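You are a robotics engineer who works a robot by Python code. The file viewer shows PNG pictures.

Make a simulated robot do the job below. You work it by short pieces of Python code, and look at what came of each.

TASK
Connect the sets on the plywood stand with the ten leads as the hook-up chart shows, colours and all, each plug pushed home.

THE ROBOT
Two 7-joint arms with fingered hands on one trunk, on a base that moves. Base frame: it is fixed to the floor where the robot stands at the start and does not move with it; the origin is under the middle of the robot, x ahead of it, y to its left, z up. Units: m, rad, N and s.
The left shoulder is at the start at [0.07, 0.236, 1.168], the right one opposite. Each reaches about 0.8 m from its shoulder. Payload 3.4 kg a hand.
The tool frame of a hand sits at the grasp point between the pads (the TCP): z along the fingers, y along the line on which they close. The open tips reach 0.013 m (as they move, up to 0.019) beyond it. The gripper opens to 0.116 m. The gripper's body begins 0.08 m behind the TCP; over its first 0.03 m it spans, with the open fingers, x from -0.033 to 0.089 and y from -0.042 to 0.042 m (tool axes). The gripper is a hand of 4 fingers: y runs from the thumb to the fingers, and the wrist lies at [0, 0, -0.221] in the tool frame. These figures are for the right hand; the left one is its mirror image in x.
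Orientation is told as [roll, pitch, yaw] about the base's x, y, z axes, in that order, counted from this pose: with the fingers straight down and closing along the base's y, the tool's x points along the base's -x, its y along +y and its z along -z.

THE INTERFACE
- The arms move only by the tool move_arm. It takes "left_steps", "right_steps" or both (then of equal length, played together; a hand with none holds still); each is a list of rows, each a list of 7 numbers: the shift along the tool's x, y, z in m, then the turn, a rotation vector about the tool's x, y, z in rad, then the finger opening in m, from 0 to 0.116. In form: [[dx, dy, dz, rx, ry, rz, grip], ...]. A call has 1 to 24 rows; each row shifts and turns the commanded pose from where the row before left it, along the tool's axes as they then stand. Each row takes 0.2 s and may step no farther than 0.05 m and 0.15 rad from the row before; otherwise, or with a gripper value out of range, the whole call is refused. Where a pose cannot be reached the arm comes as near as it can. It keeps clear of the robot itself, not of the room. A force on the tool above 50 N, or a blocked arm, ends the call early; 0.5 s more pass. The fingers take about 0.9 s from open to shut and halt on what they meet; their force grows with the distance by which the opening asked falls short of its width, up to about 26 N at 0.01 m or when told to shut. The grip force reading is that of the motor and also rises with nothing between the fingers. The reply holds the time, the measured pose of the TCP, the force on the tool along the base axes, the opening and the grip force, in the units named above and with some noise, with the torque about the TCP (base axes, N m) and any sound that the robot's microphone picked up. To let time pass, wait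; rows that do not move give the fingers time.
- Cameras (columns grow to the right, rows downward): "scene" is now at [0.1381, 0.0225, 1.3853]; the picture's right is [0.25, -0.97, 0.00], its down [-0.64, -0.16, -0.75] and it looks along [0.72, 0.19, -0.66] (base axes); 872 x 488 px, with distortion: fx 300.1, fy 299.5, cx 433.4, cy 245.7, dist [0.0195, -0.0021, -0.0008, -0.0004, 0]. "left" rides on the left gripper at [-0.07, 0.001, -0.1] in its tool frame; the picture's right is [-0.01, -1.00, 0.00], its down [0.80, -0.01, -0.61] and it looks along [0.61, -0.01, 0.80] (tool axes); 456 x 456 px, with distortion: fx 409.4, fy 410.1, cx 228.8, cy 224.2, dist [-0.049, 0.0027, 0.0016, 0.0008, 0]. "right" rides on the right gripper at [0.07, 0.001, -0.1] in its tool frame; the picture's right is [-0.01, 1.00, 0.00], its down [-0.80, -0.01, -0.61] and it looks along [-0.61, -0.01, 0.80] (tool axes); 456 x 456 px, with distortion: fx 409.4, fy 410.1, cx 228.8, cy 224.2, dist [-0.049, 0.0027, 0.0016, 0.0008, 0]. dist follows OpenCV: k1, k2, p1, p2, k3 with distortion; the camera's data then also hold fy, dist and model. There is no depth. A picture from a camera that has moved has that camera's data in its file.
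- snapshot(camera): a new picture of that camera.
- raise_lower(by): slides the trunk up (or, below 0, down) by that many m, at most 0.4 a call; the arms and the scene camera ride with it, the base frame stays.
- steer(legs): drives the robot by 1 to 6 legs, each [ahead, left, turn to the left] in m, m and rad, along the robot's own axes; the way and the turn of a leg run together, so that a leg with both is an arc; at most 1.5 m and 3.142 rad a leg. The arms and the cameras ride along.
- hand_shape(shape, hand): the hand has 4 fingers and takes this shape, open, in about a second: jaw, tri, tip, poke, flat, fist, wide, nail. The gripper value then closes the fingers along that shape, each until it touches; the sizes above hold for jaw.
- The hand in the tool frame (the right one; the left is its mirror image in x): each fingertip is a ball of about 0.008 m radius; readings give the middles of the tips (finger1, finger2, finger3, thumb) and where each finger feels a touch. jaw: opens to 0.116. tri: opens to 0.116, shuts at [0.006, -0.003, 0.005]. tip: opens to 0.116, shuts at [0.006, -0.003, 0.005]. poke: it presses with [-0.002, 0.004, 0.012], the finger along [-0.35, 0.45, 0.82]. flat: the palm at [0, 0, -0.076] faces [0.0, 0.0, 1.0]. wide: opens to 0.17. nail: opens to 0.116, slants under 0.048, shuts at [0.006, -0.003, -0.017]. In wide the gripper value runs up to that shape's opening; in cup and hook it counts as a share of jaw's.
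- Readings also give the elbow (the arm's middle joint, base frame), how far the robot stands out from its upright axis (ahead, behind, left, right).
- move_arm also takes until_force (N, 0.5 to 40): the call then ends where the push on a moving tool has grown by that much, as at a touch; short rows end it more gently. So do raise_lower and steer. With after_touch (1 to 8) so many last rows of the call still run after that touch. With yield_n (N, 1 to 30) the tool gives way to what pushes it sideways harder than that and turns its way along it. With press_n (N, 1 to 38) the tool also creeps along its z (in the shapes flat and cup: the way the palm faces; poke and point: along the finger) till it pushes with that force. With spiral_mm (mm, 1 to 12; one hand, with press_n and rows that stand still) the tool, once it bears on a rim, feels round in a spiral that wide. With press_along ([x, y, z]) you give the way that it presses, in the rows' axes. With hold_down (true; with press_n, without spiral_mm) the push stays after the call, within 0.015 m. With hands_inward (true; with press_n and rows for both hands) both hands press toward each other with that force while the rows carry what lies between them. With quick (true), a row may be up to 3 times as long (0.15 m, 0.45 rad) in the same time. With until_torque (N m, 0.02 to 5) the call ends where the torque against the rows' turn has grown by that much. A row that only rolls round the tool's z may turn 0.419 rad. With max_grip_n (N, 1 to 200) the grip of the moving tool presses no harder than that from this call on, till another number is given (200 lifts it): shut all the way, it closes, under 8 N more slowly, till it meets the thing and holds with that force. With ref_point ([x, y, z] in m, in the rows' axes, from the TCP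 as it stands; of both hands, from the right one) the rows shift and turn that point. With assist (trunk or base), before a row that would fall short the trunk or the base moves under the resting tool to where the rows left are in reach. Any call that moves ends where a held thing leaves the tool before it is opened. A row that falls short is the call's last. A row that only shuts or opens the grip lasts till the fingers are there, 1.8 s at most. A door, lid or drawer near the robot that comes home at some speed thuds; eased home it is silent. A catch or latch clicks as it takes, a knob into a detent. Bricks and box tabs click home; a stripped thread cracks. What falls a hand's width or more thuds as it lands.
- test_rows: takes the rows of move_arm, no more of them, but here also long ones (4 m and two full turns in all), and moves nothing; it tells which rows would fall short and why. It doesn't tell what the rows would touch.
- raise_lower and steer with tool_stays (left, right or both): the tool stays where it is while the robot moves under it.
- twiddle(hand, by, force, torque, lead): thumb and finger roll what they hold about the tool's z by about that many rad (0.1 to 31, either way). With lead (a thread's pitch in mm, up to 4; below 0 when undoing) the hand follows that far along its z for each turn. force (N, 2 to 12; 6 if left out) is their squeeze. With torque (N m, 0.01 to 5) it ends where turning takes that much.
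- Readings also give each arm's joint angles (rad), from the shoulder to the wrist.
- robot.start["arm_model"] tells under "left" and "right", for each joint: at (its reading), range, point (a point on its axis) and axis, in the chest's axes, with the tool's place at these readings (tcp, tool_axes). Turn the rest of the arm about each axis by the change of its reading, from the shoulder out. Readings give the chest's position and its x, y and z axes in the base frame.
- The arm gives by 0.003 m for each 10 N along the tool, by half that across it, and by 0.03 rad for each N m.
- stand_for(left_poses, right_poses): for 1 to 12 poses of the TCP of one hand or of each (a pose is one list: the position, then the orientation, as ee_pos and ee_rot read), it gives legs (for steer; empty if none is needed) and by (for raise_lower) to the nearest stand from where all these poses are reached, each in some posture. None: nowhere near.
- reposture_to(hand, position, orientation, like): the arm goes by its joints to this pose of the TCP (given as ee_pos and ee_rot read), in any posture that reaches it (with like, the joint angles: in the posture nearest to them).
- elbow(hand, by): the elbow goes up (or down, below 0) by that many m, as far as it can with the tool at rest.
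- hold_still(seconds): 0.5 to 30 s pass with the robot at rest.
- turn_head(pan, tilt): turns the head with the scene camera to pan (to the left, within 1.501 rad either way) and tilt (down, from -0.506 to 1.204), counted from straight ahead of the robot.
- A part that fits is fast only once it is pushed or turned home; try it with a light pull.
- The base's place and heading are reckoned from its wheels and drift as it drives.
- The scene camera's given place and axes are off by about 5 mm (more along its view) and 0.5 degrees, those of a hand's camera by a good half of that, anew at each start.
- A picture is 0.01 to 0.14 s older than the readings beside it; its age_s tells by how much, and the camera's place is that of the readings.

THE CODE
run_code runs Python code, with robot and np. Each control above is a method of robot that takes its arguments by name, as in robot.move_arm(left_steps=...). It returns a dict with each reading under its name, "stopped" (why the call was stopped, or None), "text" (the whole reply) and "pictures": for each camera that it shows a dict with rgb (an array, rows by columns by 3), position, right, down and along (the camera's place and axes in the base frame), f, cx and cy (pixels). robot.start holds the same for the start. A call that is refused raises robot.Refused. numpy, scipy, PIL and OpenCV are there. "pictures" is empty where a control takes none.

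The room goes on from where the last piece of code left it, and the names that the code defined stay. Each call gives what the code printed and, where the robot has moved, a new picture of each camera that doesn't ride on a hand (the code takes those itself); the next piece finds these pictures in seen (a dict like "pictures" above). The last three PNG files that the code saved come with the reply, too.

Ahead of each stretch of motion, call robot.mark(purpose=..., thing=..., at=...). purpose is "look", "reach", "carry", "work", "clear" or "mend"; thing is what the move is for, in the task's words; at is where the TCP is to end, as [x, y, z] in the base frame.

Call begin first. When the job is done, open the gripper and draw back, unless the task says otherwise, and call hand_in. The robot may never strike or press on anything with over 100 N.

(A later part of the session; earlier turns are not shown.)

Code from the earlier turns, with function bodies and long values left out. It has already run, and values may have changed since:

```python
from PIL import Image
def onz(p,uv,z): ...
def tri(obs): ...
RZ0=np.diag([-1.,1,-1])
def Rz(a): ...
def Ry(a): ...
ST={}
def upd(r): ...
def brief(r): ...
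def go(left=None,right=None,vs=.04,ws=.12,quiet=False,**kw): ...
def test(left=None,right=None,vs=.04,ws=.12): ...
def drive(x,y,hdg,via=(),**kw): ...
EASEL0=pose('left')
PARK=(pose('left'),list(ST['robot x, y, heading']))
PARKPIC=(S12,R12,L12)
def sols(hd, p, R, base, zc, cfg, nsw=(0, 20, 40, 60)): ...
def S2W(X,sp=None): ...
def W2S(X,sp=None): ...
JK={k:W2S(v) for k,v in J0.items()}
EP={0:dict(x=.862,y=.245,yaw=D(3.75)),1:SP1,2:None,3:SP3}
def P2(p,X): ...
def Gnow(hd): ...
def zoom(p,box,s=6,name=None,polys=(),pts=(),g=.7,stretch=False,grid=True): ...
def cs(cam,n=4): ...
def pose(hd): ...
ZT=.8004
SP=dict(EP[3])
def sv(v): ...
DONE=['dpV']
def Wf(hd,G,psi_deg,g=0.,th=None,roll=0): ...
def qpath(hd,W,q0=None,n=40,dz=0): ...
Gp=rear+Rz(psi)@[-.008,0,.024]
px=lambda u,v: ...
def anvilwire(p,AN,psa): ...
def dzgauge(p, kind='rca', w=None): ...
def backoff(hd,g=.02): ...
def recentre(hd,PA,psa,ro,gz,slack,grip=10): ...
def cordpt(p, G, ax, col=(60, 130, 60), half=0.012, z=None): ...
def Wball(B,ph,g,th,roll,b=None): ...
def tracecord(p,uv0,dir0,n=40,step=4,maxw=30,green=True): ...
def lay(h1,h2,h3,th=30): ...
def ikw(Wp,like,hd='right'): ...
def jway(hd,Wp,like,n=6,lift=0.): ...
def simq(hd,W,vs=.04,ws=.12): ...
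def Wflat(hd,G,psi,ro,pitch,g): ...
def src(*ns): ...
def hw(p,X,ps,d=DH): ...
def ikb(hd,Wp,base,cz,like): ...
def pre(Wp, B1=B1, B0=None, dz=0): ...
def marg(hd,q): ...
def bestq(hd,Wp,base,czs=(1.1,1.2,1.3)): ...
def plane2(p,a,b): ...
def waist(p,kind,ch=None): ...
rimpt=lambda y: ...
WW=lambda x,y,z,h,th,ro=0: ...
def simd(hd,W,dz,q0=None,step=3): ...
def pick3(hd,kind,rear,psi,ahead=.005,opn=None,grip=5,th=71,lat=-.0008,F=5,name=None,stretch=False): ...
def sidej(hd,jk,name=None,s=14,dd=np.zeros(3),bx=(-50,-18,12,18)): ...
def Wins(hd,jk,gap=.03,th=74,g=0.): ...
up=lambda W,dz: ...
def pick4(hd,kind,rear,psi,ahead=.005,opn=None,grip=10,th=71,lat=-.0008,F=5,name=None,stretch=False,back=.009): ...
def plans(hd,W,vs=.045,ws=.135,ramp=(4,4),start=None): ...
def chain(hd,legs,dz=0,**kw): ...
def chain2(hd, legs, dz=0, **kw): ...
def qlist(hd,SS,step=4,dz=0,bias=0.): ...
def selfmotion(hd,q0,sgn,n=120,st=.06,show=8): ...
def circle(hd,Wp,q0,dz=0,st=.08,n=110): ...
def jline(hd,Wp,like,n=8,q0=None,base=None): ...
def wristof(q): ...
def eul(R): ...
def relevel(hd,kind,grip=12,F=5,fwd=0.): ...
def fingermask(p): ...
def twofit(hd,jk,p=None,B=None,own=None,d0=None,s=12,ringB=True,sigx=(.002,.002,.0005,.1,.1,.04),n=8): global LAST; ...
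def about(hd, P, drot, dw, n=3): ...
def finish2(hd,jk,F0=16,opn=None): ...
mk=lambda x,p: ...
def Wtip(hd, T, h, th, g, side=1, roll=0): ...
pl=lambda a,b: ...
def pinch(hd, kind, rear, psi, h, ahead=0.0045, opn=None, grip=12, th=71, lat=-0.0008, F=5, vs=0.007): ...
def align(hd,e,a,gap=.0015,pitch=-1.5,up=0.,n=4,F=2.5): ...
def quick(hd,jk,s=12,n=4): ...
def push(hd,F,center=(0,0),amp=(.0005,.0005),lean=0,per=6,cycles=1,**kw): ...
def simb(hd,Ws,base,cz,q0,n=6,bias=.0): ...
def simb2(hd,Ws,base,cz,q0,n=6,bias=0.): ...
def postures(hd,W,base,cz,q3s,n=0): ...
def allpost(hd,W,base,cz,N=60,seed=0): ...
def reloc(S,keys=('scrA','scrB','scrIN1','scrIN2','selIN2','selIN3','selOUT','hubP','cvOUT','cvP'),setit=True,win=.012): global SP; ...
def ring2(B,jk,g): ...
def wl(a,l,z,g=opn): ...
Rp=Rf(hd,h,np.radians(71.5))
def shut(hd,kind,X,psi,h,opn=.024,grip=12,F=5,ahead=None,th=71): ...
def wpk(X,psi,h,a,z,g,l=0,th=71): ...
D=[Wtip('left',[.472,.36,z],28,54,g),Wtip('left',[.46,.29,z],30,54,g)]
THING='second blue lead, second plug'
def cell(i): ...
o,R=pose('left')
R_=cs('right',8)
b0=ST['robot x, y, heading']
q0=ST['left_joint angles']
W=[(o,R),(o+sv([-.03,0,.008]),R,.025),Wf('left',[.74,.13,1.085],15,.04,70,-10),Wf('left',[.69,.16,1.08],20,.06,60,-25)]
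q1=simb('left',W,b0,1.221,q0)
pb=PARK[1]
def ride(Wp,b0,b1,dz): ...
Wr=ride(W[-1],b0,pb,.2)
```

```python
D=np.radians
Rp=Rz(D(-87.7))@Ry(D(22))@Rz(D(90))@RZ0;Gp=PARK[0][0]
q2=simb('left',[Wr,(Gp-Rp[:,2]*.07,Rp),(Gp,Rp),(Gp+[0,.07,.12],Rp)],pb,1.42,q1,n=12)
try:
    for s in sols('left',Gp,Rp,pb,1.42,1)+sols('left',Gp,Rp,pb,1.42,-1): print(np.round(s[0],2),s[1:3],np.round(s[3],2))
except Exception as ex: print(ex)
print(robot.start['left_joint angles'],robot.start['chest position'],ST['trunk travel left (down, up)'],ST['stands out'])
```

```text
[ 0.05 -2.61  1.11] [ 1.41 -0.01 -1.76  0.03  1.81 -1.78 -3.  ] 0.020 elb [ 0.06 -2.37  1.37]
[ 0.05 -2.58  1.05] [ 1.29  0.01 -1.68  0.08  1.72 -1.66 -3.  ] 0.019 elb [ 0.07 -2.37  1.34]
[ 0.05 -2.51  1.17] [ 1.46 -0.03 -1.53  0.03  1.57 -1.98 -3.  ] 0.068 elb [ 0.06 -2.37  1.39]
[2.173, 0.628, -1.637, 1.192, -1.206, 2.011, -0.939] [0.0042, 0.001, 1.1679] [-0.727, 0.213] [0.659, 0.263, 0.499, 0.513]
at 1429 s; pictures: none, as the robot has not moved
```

```python
oR,RR=pose('right')
WR=[(oR,RR),Wf('right',[.76,-.20,1.095],85,.08,85),Wf('right',[.735,-.27,1.09],95,.116,80)]
qr=simb('right',WR,b0,1.221,ST['right_joint angles'])
for cz in(1.27,1.32,1.37,1.42): qr=simb('right',[WR[-1],WR[-1]],b0,cz,qr,n=2)
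print('left easel postures')
for base,G,tilt in [((0,0,0),(.47,.2,1.05),22),((0,0,0),(.47,.2,1.12),22),((0,0,0),(.45,.2,1.17),18),((0,0,0),(.43,.2,1.05),22),((0,0,0),(.40,.2,1.09),14),((0,0,0),(.45,.2,1.12),10)]:
    Rq=Rz(D(3.6))@Ry(D(tilt))@Rz(D(90))@RZ0
    for like in([1.6,.4,-1.6,1.,-1.4,1.8,0],[1.,.3,-.7,1.,-1.,1.5,0]):
        q,e=ikb('left',(np.array(G),Rq),base,1.42,like);print(G,tilt,np.round(q,2),'%.4f'%e)
```

```text
[ 0.76 -0.2   1.1 ] [ 1.46  1.26 -1.72  1.89  0.06  0.61  2.87] 0.000 elb [ 0.53 -0.63  1.2 ]
[ 0.74 -0.27  1.09] [ 1.55  1.38 -1.77  1.8  -0.12  0.97  3.  ] 0.000 elb [ 0.5  -0.65  1.21]
[ 0.74 -0.27  1.09] [ 1.45  1.34 -1.81  1.75 -0.07  0.97  2.84] 0.000 elb [ 0.51 -0.64  1.25]
[ 0.74 -0.27  1.09] [ 1.35  1.27 -1.84  1.66 -0.01  0.97  2.69] 0.000 elb [ 0.53 -0.63  1.29]
[ 0.74 -0.27  1.09] [ 1.24  1.18 -1.86  1.54  0.05  1.    2.55] 0.000 elb [ 0.54 -0.62  1.32]
[ 0.74 -0.27  1.09] [ 1.13  1.07 -1.87  1.39  0.11  1.05  2.43] 0.000 elb [ 0.55 -0.6   1.35]
left easel postures
(0.47, 0.2, 1.05) 22 [ 1.32  0.57 -1.72  1.21 -1.42  1.53  0.68] 0.0001
(0.47, 0.2, 1.05) 22 [ 1.05  0.55 -1.26  1.21 -1.74  1.74  0.68] 0.0001
(0.47, 0.2, 1.12) 22 [ 1.44  0.64 -1.68  1.33 -1.36  1.65  0.75] 0.0001
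(0.47, 0.2, 1.12) 22 [ 1.14  0.61 -1.21  1.33 -1.67  1.87  0.76] 0.0001
(0.45, 0.2, 1.17) 18 [ 1.54  0.77 -1.66  1.58 -1.35  1.67  0.88] 0.0002
(0.45, 0.2, 1.17) 18 [ 1.15  0.71 -1.13  1.58 -1.64  1.93  0.9 ] 0.0002
(0.43, 0.2, 1.05) 22 [ 1.32  0.7  -1.74  1.45 -1.44  1.49  0.8 ] 0.0002
(0.43, 0.2, 1.05) 22 [ 0.97  0.67 -1.22  1.45 -1.75  1.74  0.79] 0.0002
(0.4, 0.2, 1.09) 14 [ 1.39  0.89 -1.72  1.83 -1.54  1.46  1.  ] 0.0000
(0.4, 0.2, 1.09) 14 [ 0.87  0.83 -1.08  1.83 -1.82  1.77  0.96] 0.0000
(0.45, 0.2, 1.12) 10 [ 1.46  0.82 -1.68  1.7  -1.53  1.5   0.93] 0.0002
(0.45, 0.2, 1.12) 10 [ 1.02  0.77 -1.12  1.7  -1.81  1.78  0.91] 0.0002
at 1429 s; pictures: none, as the robot has not moved
```

```python
WL=[(o+sv([-.03,0,.008]),R,.025),Wf('left',[.75,.13,1.075],12,.05,74,-5),Wf('left',[.70,.22,1.085],32,.11,65,-10)]
q1=simb('left',[(o,R)]+WL,b0,1.221,q0)
WR=[Wf('right',[.785,-.12,1.092],77,.06,88),Wf('right',[.77,-.17,1.092],82,.08,85),Wf('right',[.745,-.24,1.09],88,.116,80)]
qr=simb('right',[(oR,RR)]+WR,b0,1.221,ST['right_joint angles'])
test(left=WL,right=WR,vs=.025)
def camat(hd,Wp):
    p_=dict(cs(hd,1));T,Rr=pose(hd);M=Wp[1]@Rr.T
    p_['position']=Wp[0]+M@(p_['position']-T)
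    for k in('right','down','along'): p_[k]=M@p_[k]
    return p_
for h_,W_ in(('left',WL[-1]),('right',WR[-1])):
    c_=camat(h_,W_);print(h_,{k:np.round(P2(c_,S2W(JK[k]))[0]).astype(int).tolist() for k in DONE})
```

```text
[0.8  0.1  1.04] [ 1.58  0.92 -2.04  2.03 -0.36 -1.01 -2.72] 0.000 elb [0.39 0.29 1.21]
[0.75 0.13 1.08] [ 1.76  1.1  -2.01  2.26  0.07 -1.06 -2.9 ] 0.000 elb [0.34 0.31 1.24]
[0.7  0.22 1.08] [ 1.86  1.3  -1.97  2.32  0.38 -1.21 -2.96] 0.000 elb [0.29 0.32 1.24]
[ 0.78 -0.12  1.09] [ 1.29  1.04 -1.55  1.87  0.27  0.29  2.64] 0.000 elb [ 0.57 -0.59  1.18]
[ 0.77 -0.17  1.09] [ 1.46  1.18 -1.73  1.89  0.13  0.48  2.81] 0.000 elb [ 0.55 -0.62  1.2 ]
[ 0.74 -0.24  1.09] [ 1.61  1.37 -1.85  1.9  -0.09  0.74  3.  ] 0.000 elb [ 0.51 -0.65  1.22]
9 rows: every row is in reach
left fingertips at the last pose, as now bent (base frame): [[0.7, 0.251, 1.114], [0.689, 0.238, 1.08], [0.71, 0.205, 1.087], [0.72, 0.218, 1.121]]
right fingertips at the last pose, as now bent (base frame): [[0.779, -0.235, 1.127], [0.778, -0.242, 1.089], [0.712, -0.24, 1.09], [0.713, -0.233, 1.127]]
left {'dpV': [46, 125], 'cvV': [14, 46], 'dpL': [80, 144], 'cvL': [55, 68], 'dpR': [115, 163], 'cvR': [98, 91], 'dpRem': [237, 232], 'hubA': [263, 180], 'hubB': [315, 209], 'tuRem': [367, 305], 'tuOUT': [463, 359], 'selIN1': [459, 288], 'selOUT': [653, 398], 'scrIN2': [790, 369], 'cvOUT': [196, 144], 'selIN2': [525, 325], 'hubP': [373, 241], 'scrB': [584, 249], 'cvP': [144, 116], 'scrA': [496, 200]}
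right {'dpV': [253, 49], 'cvV': [254, -5], 'dpL': [257, 59], 'cvL': [258, 3], 'dpR': [261, 70], 'cvR': [262, 12], 'dpRem': [277, 113], 'hubA': [282, 53], 'hubB': [289, 69], 'tuRem': [299, 173], 'tuOUT': [321, 234], 'selIN1': [315, 122], 'selOUT': [372, 244], 'scrIN2': [398, 137], 'cvOUT': [273, 35], 'selIN2': [330, 155], 'hubP': [299, 88], 'scrB': [333, 43], 'cvP': [267, 22], 'scrA': [316, 19]}
at 1429 s; pictures: scene
```

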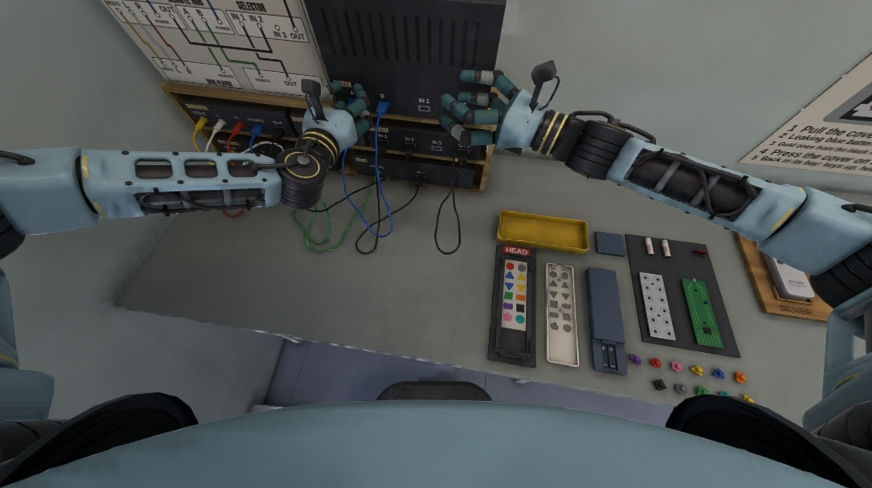

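```python
WL=[(o+sv([-.03,0,.008]),R,.025),Wf('left',[.75,.135,1.078],13,.05,74,-5),Wf('left',[.71,.27,1.09],38,.11,68,-10)]
q1=simb('left',[(o,R)]+WL,b0,1.221,q0)
t_=test(left=WL,right=WR,vs=.025)
if 'every row' in t_['text']:
    robot.mark(purpose='clear',thing=THING,at=WL[-1][0].tolist())
    r=go(left=WL,right=WR,vs=.025)
    VL=cs('left',8);VR=cs('right',8);VS=cs('scene',8)
    zoom(VL,(0,0,456,456),3,'a.png',grid=False,stretch=99.5);zoom(VR,(0,0,456,456),3,'b.png',grid=False,stretch=99.5)
    zoom(VS,(150,40,530,280),4,'c.png',grid=False,stretch=99.5);
```

```text
[0.8  0.1  1.04] [ 1.58  0.92 -2.04  2.03 -0.36 -1.01 -2.72] 0.000 elb [0.39 0.29 1.21]
[0.75 0.14 1.08] [ 1.76  1.1  -2.01  2.26  0.08 -1.07 -2.91] 0.000 elb [0.34 0.31 1.24]
[0.71 0.27 1.09] [ 1.84  1.31 -1.97  2.22  0.32 -1.22 -2.93] 0.000 elb [0.28 0.32 1.24]
11 rows: every row is in reach
left fingertips at the last pose, as now bent (base frame): [[0.705, 0.3, 1.12], [0.697, 0.287, 1.085], [0.721, 0.256, 1.092], [0.729, 0.27, 1.127]]
right fingertips at the last pose, as now bent (base frame): [[0.779, -0.235, 1.127], [0.779, -0.242, 1.089], [0.713, -0.24, 1.09], [0.713, -0.233, 1.127]]
t=1432.0 stopped=None
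 l p=[0.7091, 0.2781, 1.1067] e=[-0.444, -1.147, 1.071] F=[-0.7, 0.2, 0.7] gap=0.1108 gf=0.1 elb=[0.2758, 0.3169, 1.229] q=[1.79, 1.35, -1.91, 2.24, 0.32, -1.2, -2.96]
 r p=[0.7449, -0.242, 1.1084] e=[0.001, 1.397, -1.606] F=[0.0, -0.1, 0.7] gap=0.1158 gf=0.2 elb=[0.505, -0.6513, 1.2135] q=[1.58, 1.4, -1.81, 1.94, -0.1, 0.73, 3.01]
  >> left joints allow a turn about the tool's z of: [0.0, -6.109] | right joints allow a turn about the tool's z of: [0.0, -6.109]
at 1432 s; pictures: scene, a.png, b.png, c.png
```

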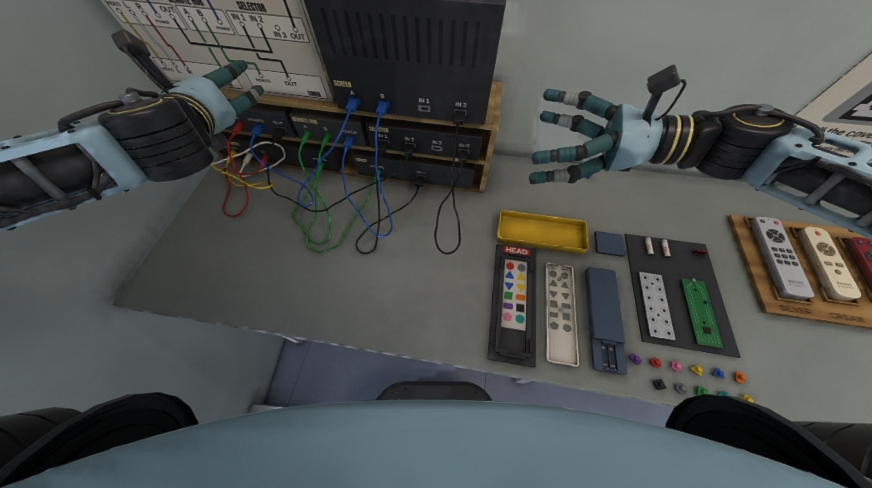

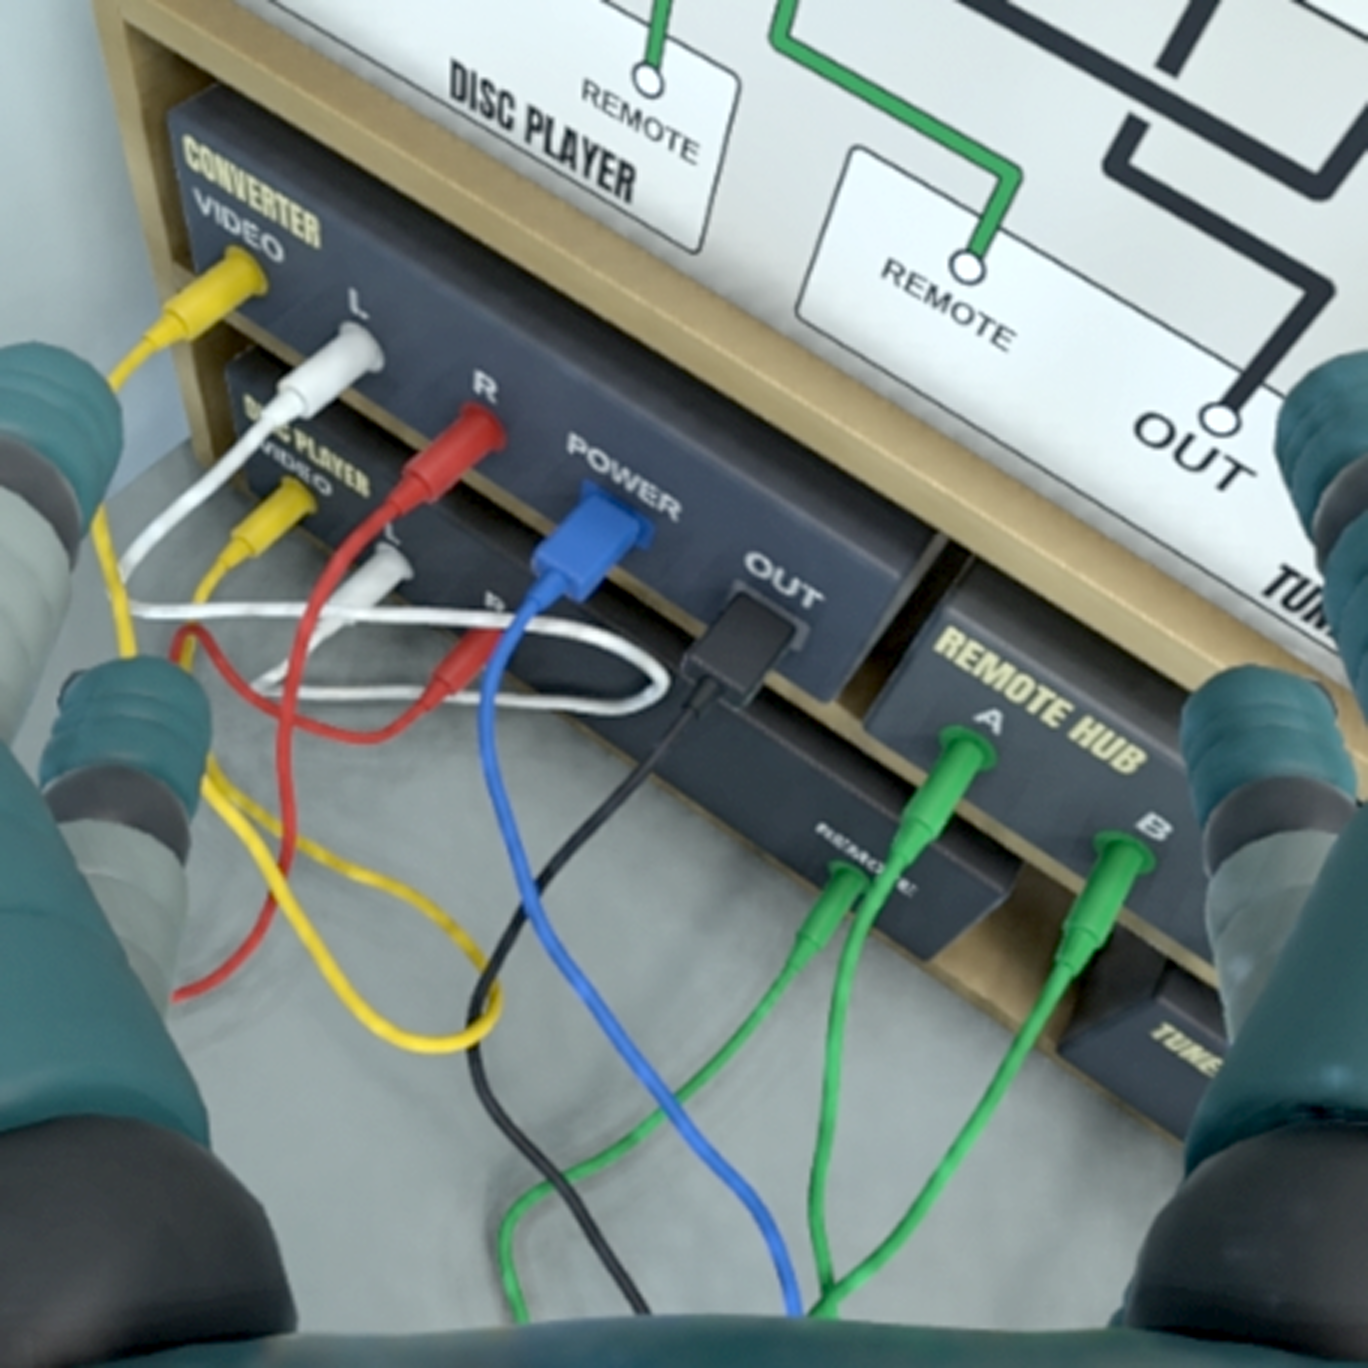

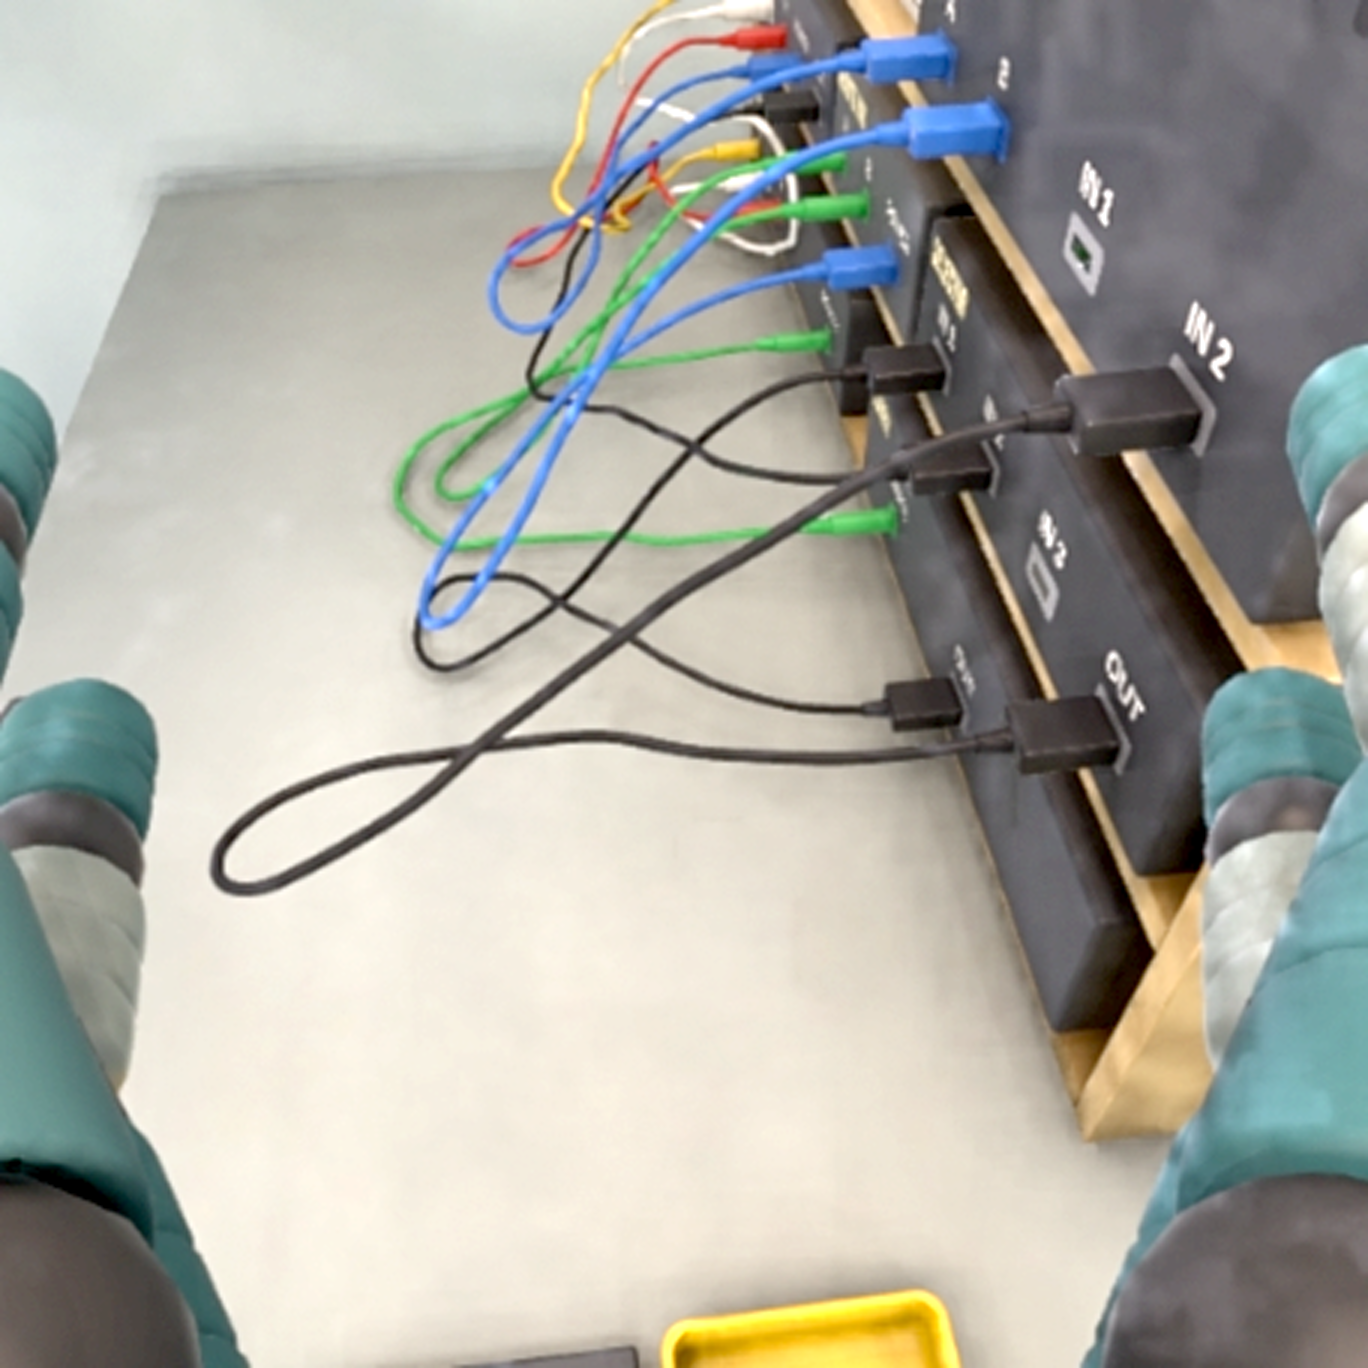

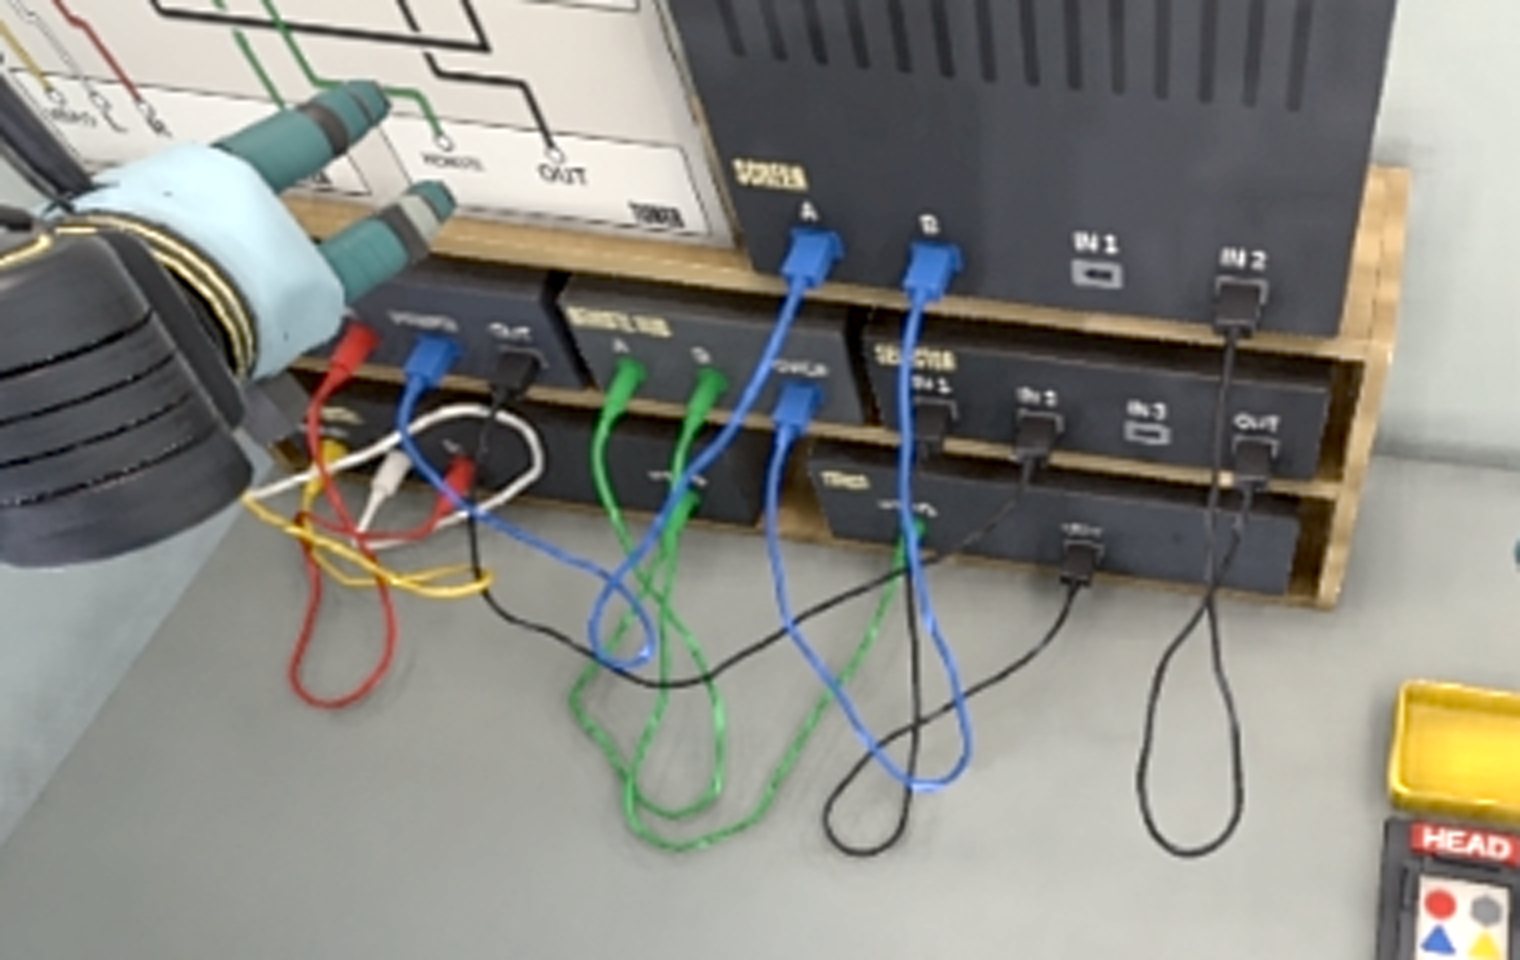

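```python
sc=lambda u,v:((u+.5)/4-.5+150,(v+.5)/4-.5+40);rc=lambda u,v:((u+.5)/3-.5,(v+.5)/3-.5)
for n,a_,b_ in [('blue cvP',(632,664),(510,322)),('blue hubP',(930,788),(432,622)),('black selOUT',(1190,852),(222,880)),('black tuOUT',(860,852),(428,655)),('green1',(680,848),(400,495)),('green2',(675,815),(442,487)),('black cvOUT',(670,684),(535,385)),('red',(330,705),(510,255))]:
    X,e_=tri([(VS,sc(*a_)),(VR,rc(*b_))]);print(n,np.round(X,3),'stand frame',np.round(W2S(X),3),np.round(np.ravel(e_),1))
print(EP[1],SP)
E0={k:W2S(np.array(v),EP[1]) for k,v in dict(TL=(0.688,0.303,1.069),TR=(0.714,-0.113,1.068),BL=(0.543,0.290,.81),BR=(0.570,-0.125,.81),G=EASEL0[0]).items()}
for k,v in E0.items(): print(k,np.round(v,3),np.round(S2W(v),3))
print(JK['scrA'],JK['dpRem'],JK['selOUT'])
```

```text
blue cvP [0.677 0.186 0.889] stand frame [-0.165 -0.044  0.889] [-0.2 -0.4 -0.4  0.6]
blue hubP [0.655 0.013 0.863] stand frame [-0.201 -0.214  0.863] [-0.1 -0.1 -0.2  0.2]
black selOUT [ 0.623 -0.136  0.916] stand frame [-0.245 -0.36   0.916] [ 0.6  0.7  1.3 -1.9]
black tuOUT [0.638 0.06  0.798] stand frame [-0.214 -0.166  0.798] [ 0.1  0.1  0.1 -0.2]
green1 [0.613 0.159 0.808] stand frame [-0.231 -0.066  0.808] [-0.6 -1.  -1.   1.5]
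green2 [0.633 0.172 0.803] stand frame [-0.21  -0.054  0.803] [-0.2 -0.4 -0.4  0.6]
black cvOUT [0.686 0.179 0.859] stand frame [-0.156 -0.052  0.859] [-0.1 -0.1 -0.1  0.2]
red [0.653 0.406 0.805] stand frame [-0.171  0.177  0.805] [-0.3 -0.6 -0.4  0.7]
{'x': np.float64(0.8557394333872613), 'y': np.float64(0.23953802020889225), 'yaw': np.float64(0.0685540999329379)} {'x': np.float64(0.8382186185717959), 'y': np.float64(0.2428869878472325), 'yaw': np.float64(0.07891992991354148)}
TL [-0.163  0.075  1.069] [0.67  0.305 1.069]
TR [-0.166 -0.342  1.068] [ 0.7   -0.111  1.068]
BL [-0.309  0.072  0.81 ] [0.525 0.29  0.81 ]
BR [-0.31  -0.344  0.81 ] [ 0.556 -0.125  0.81 ]
G [-0.173 -0.134  1.046] [0.676 0.096 1.046]
[ 0.     -0.1331  1.0325] [0.     0.002  0.8364] [-0.0001 -0.3583  0.9367]
at 1432 s; pictures: none, as the robot has not moved
```

```python
SP9=dict(SP);VS9=VS
robot.mark(purpose='reach',thing='remote instruction easel on the sideboard, to bring it back',at=PARK[0][0].tolist())
r=upd(robot.raise_lower(by=0.2,tool_stays='right'));brief(r);print(r['chest position'],r['stands out'])
VS2=cs('scene',6);VL2=cs('left',4)
r=upd(robot.turn_head(pan=-1.5,tilt=0.62))
VS3=cs('scene',6)
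zoom(VS3,(0,0,872,488),2,'a.png',grid=False);zoom(VL2,(0,0,456,456),2,'b.png',grid=False,stretch=99.5);zoom(VS2,(0,0,872,488),2,'c.png',grid=False);
```

```text
t=1435.6 stopped=None
 l p=[0.7092, 0.2776, 1.3061] e=[-0.444, -1.147, 1.071] F=[-0.4, 0.1, 0.1] gap=0.1108 gf=0.0 elb=[0.2768, 0.3181, 1.435] q=[1.85, 1.34, -1.97, 2.24, 0.32, -1.2, -2.94]
 r p=[0.7454, -0.2418, 1.1079] e=[-0.001, 1.399, -1.608] F=[-1.4, 0.4, -0.7] gap=0.1158 gf=0.1 elb=[0.5564, -0.6031, 1.3448] q=[1.12, 1.09, -1.87, 1.53, 0.24, 0.84, 2.34]
[0.249, -0.2004, 1.4195] [0.612, 0.263, 0.565, 0.532]
at 1438 s; pictures: scene, a.png, b.png, c.png
```

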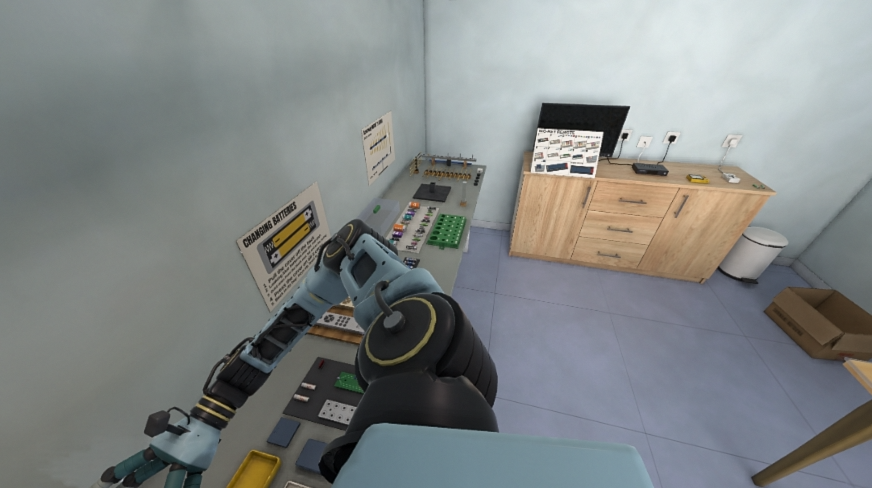

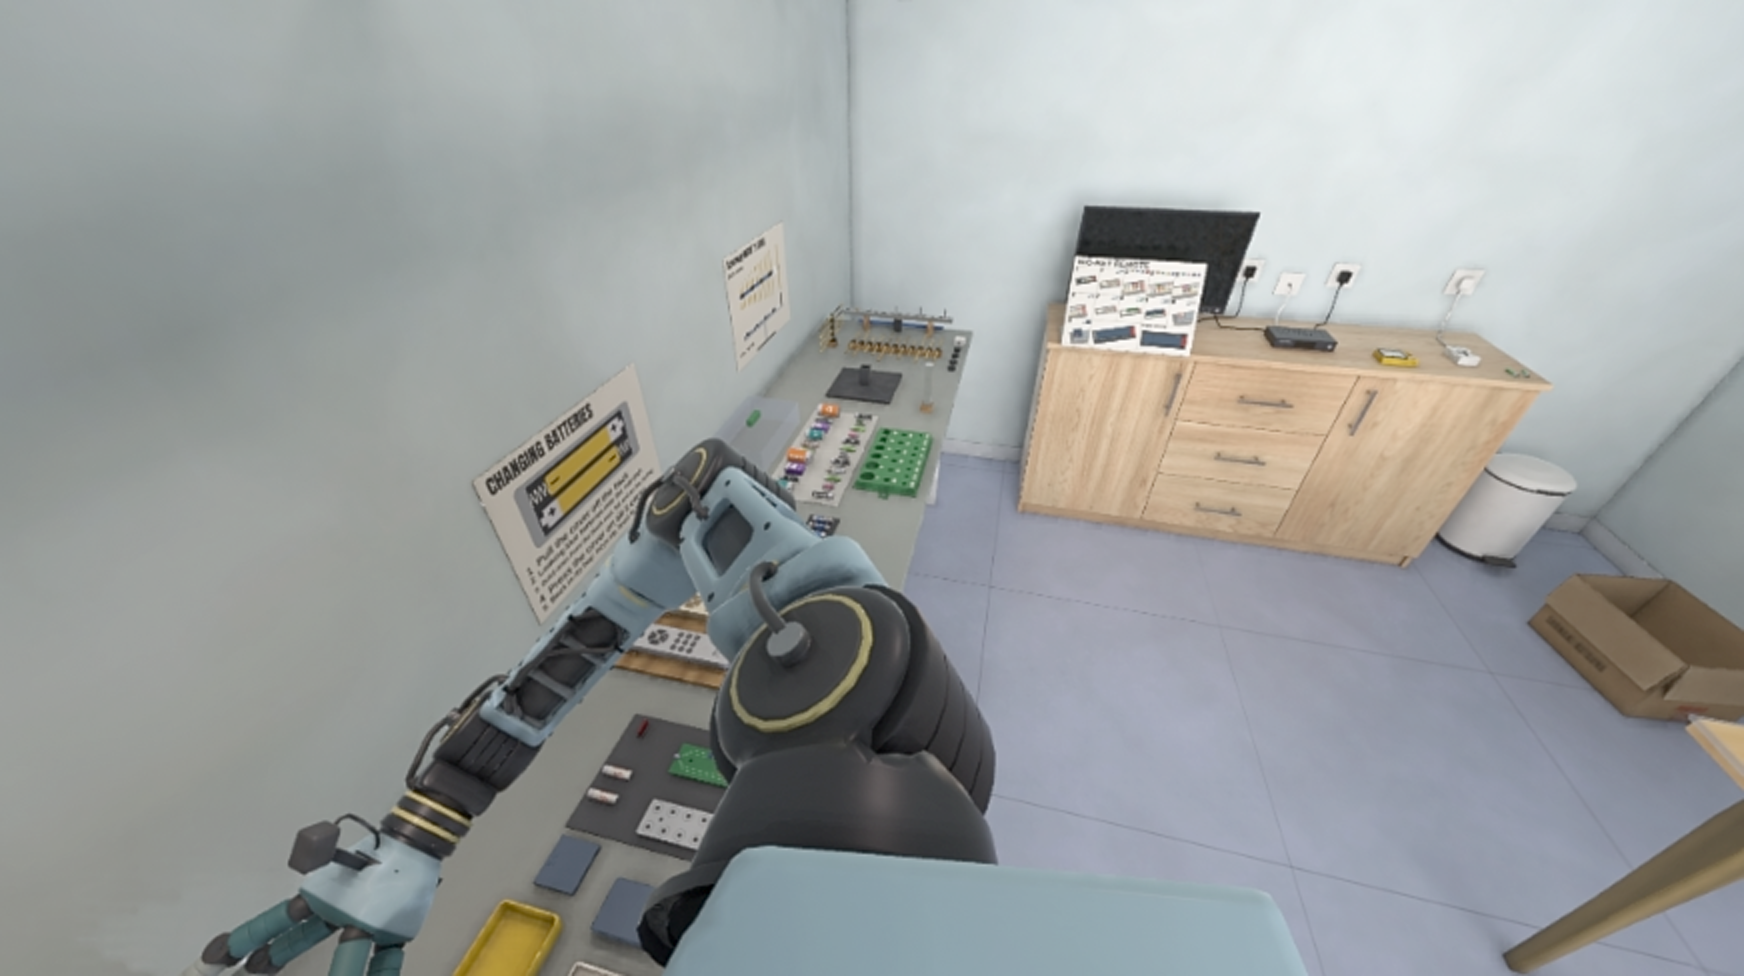

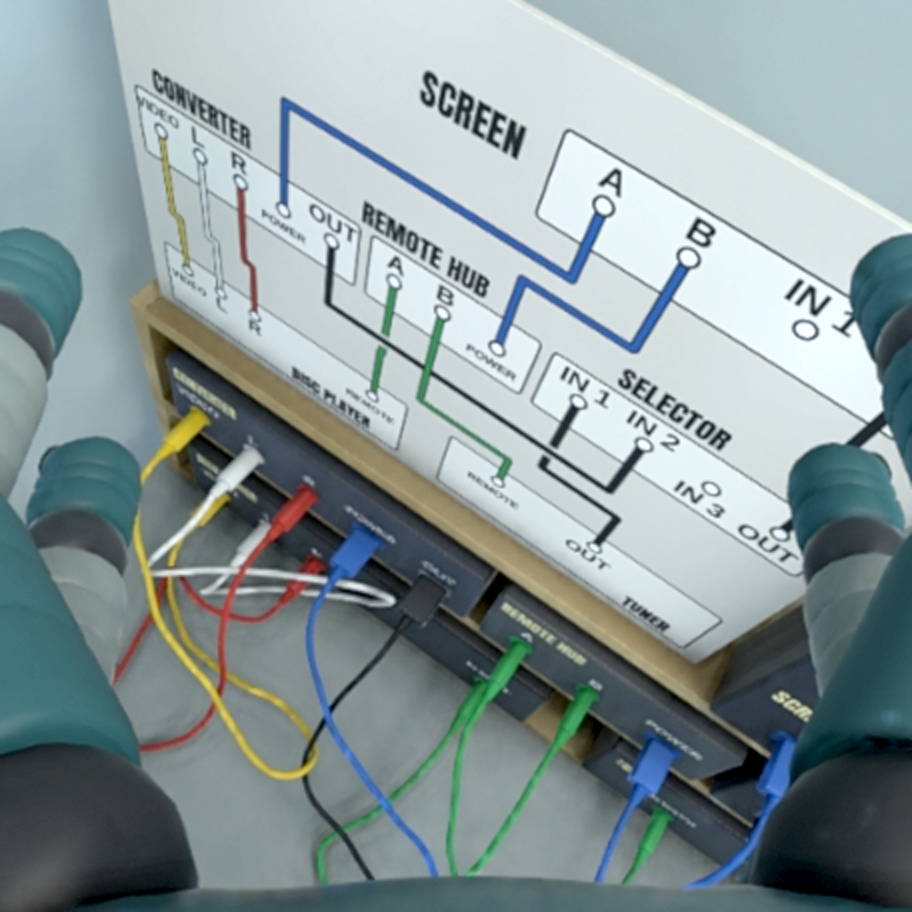

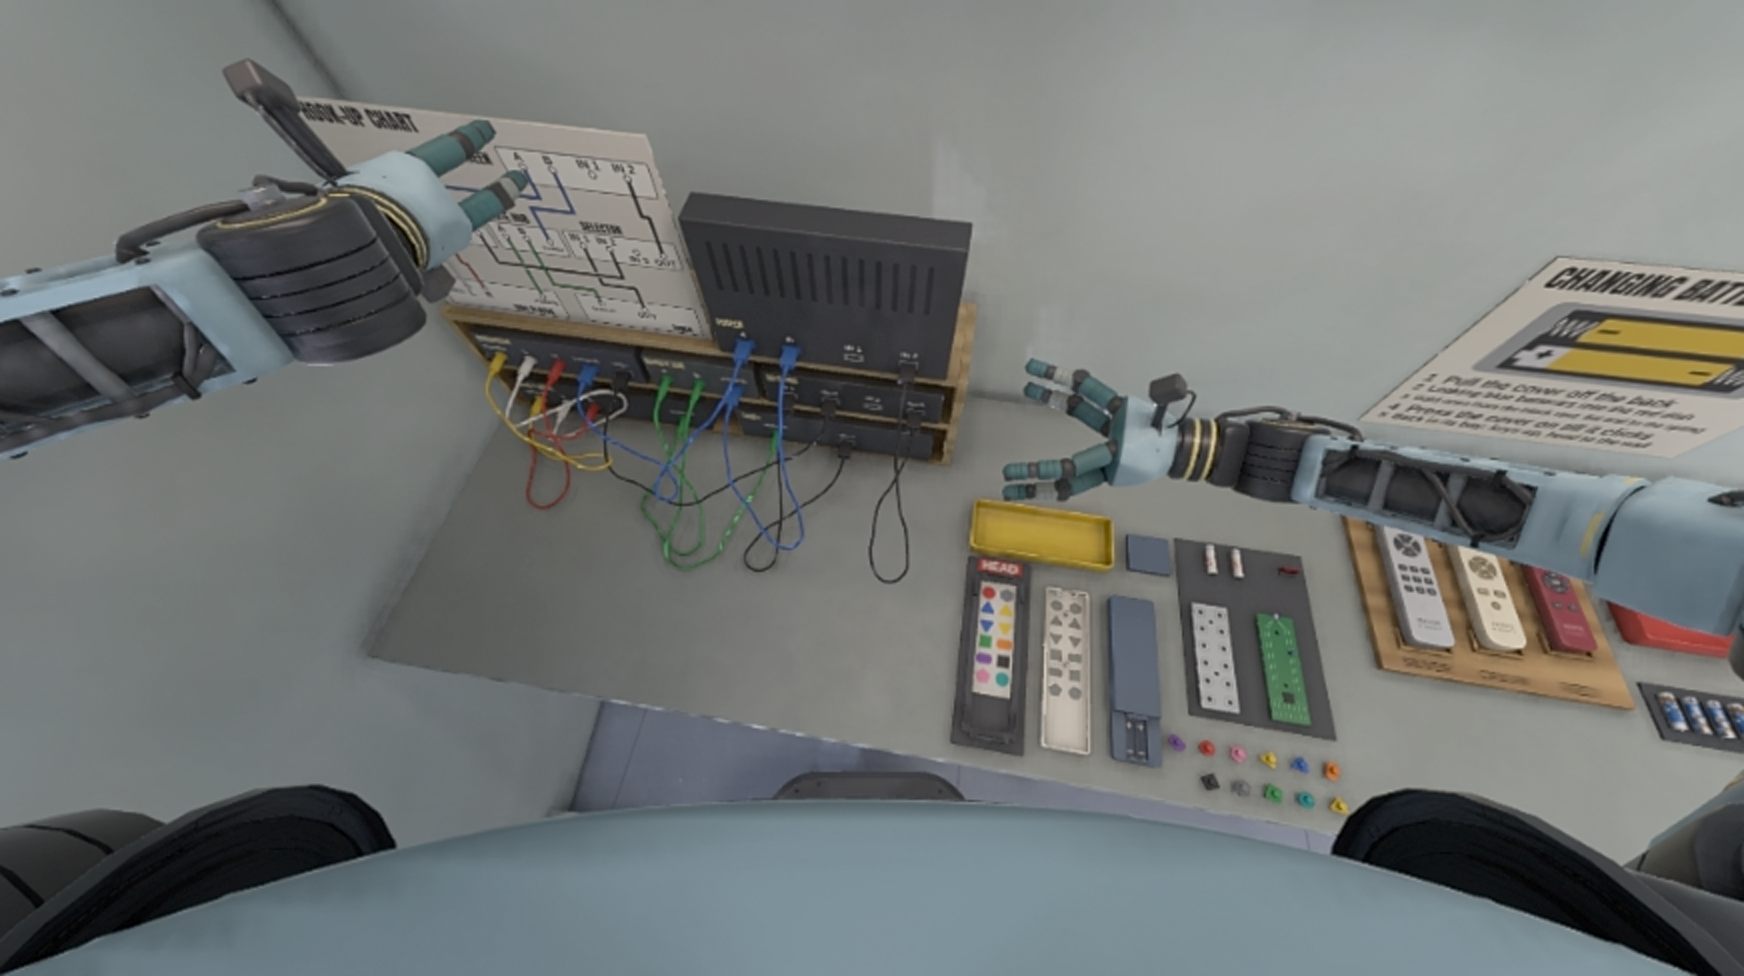

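```python
h2=lambda u,v:((u+.5)/2-.5,(v+.5)/2-.5)
print('leg',onz(VS3,h2(1512,962),0),'corner',[np.round(onz(VS3,h2(1690,728),z),2) for z in(.45,.6,.75)])
print('bench edge',[np.round(onz(VS3,h2(*uv),ZT),2) for uv in[(905,585),(935,450),(972,335)]],'leg',onz(VS3,h2(932,503),0))
print('sideboard',[np.round(onz(VS3,h2(*uv),0),2) for uv in[(1020,510),(1410,565)]])
print('easel',[np.round(onz(VS3,h2(*uv),z),3) for uv,z in[((1062,345),.82),((1190,354),.82),((1075,256),1.078),((1206,263),1.078)]])
```

```text
leg [-0.8861 -1.177   0.    ] corner [array([-1.12, -1.56,  0.45]), array([-0.94, -1.4 ,  0.6 ]), array([-0.76, -1.24,  0.75])]
bench edge [array([ 0.52, -1.1 ,  0.8 ]), array([ 0.57, -1.6 ,  0.8 ]), array([ 0.62, -2.42,  0.8 ])] leg [ 0.7193 -2.4148  0.    ]
sideboard [array([ 0.34, -2.49,  0.  ]), array([-1.16, -2.61,  0.  ])]
easel [array([ 0.302, -2.378,  0.82 ]), array([-0.11 , -2.429,  0.82 ]), array([ 0.318, -2.527,  1.078]), array([-0.093, -2.566,  1.078])]
at 1438 s; pictures: none, as the robot has not moved
```

```python
r=drive(-0.08,-1.76,D(-90),via=[(0.05,-0.36,D(-8)),(0.0,-0.95,D(-80))])
r=upd(robot.turn_head(pan=0.1,tilt=0.8));brief(r)
VS4=cs('scene',6);VL4=cs('left',3);VR4=cs('right',3)
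zoom(VS4,(0,0,872,488),2,'a.png',grid=False);
Image.fromarray(np.hstack([zoom(VL4,(0,0,456,456),2,None,grid=False),zoom(VR4,(0,0,456,456),2,None,grid=False)])).save('b.png')
```

```text
base [-0.0717, -1.7833, -1.555] None
t=1449.9 stopped=None
 l p=[0.2952, -2.3471, 1.3061] e=[-0.447, -1.147, -0.727] F=[0.8, -0.1, 0.2] gap=0.1108 gf=0.0 elb=[0.432, -1.935, 1.4338] q=[1.85, 1.34, -1.97, 2.24, 0.32, -1.2, -2.94]
 r p=[-0.2195, -2.2652, 1.1086] e=[0.0, 1.398, 2.878] F=[-0.2, 0.3, 0.2] gap=0.1158 gf=0.1 elb=[-0.5299, -1.9984, 1.3481] q=[1.12, 1.1, -1.87, 1.53, 0.24, 0.84, 2.34]
at 1450 s; pictures: scene, a.png, b.png
```

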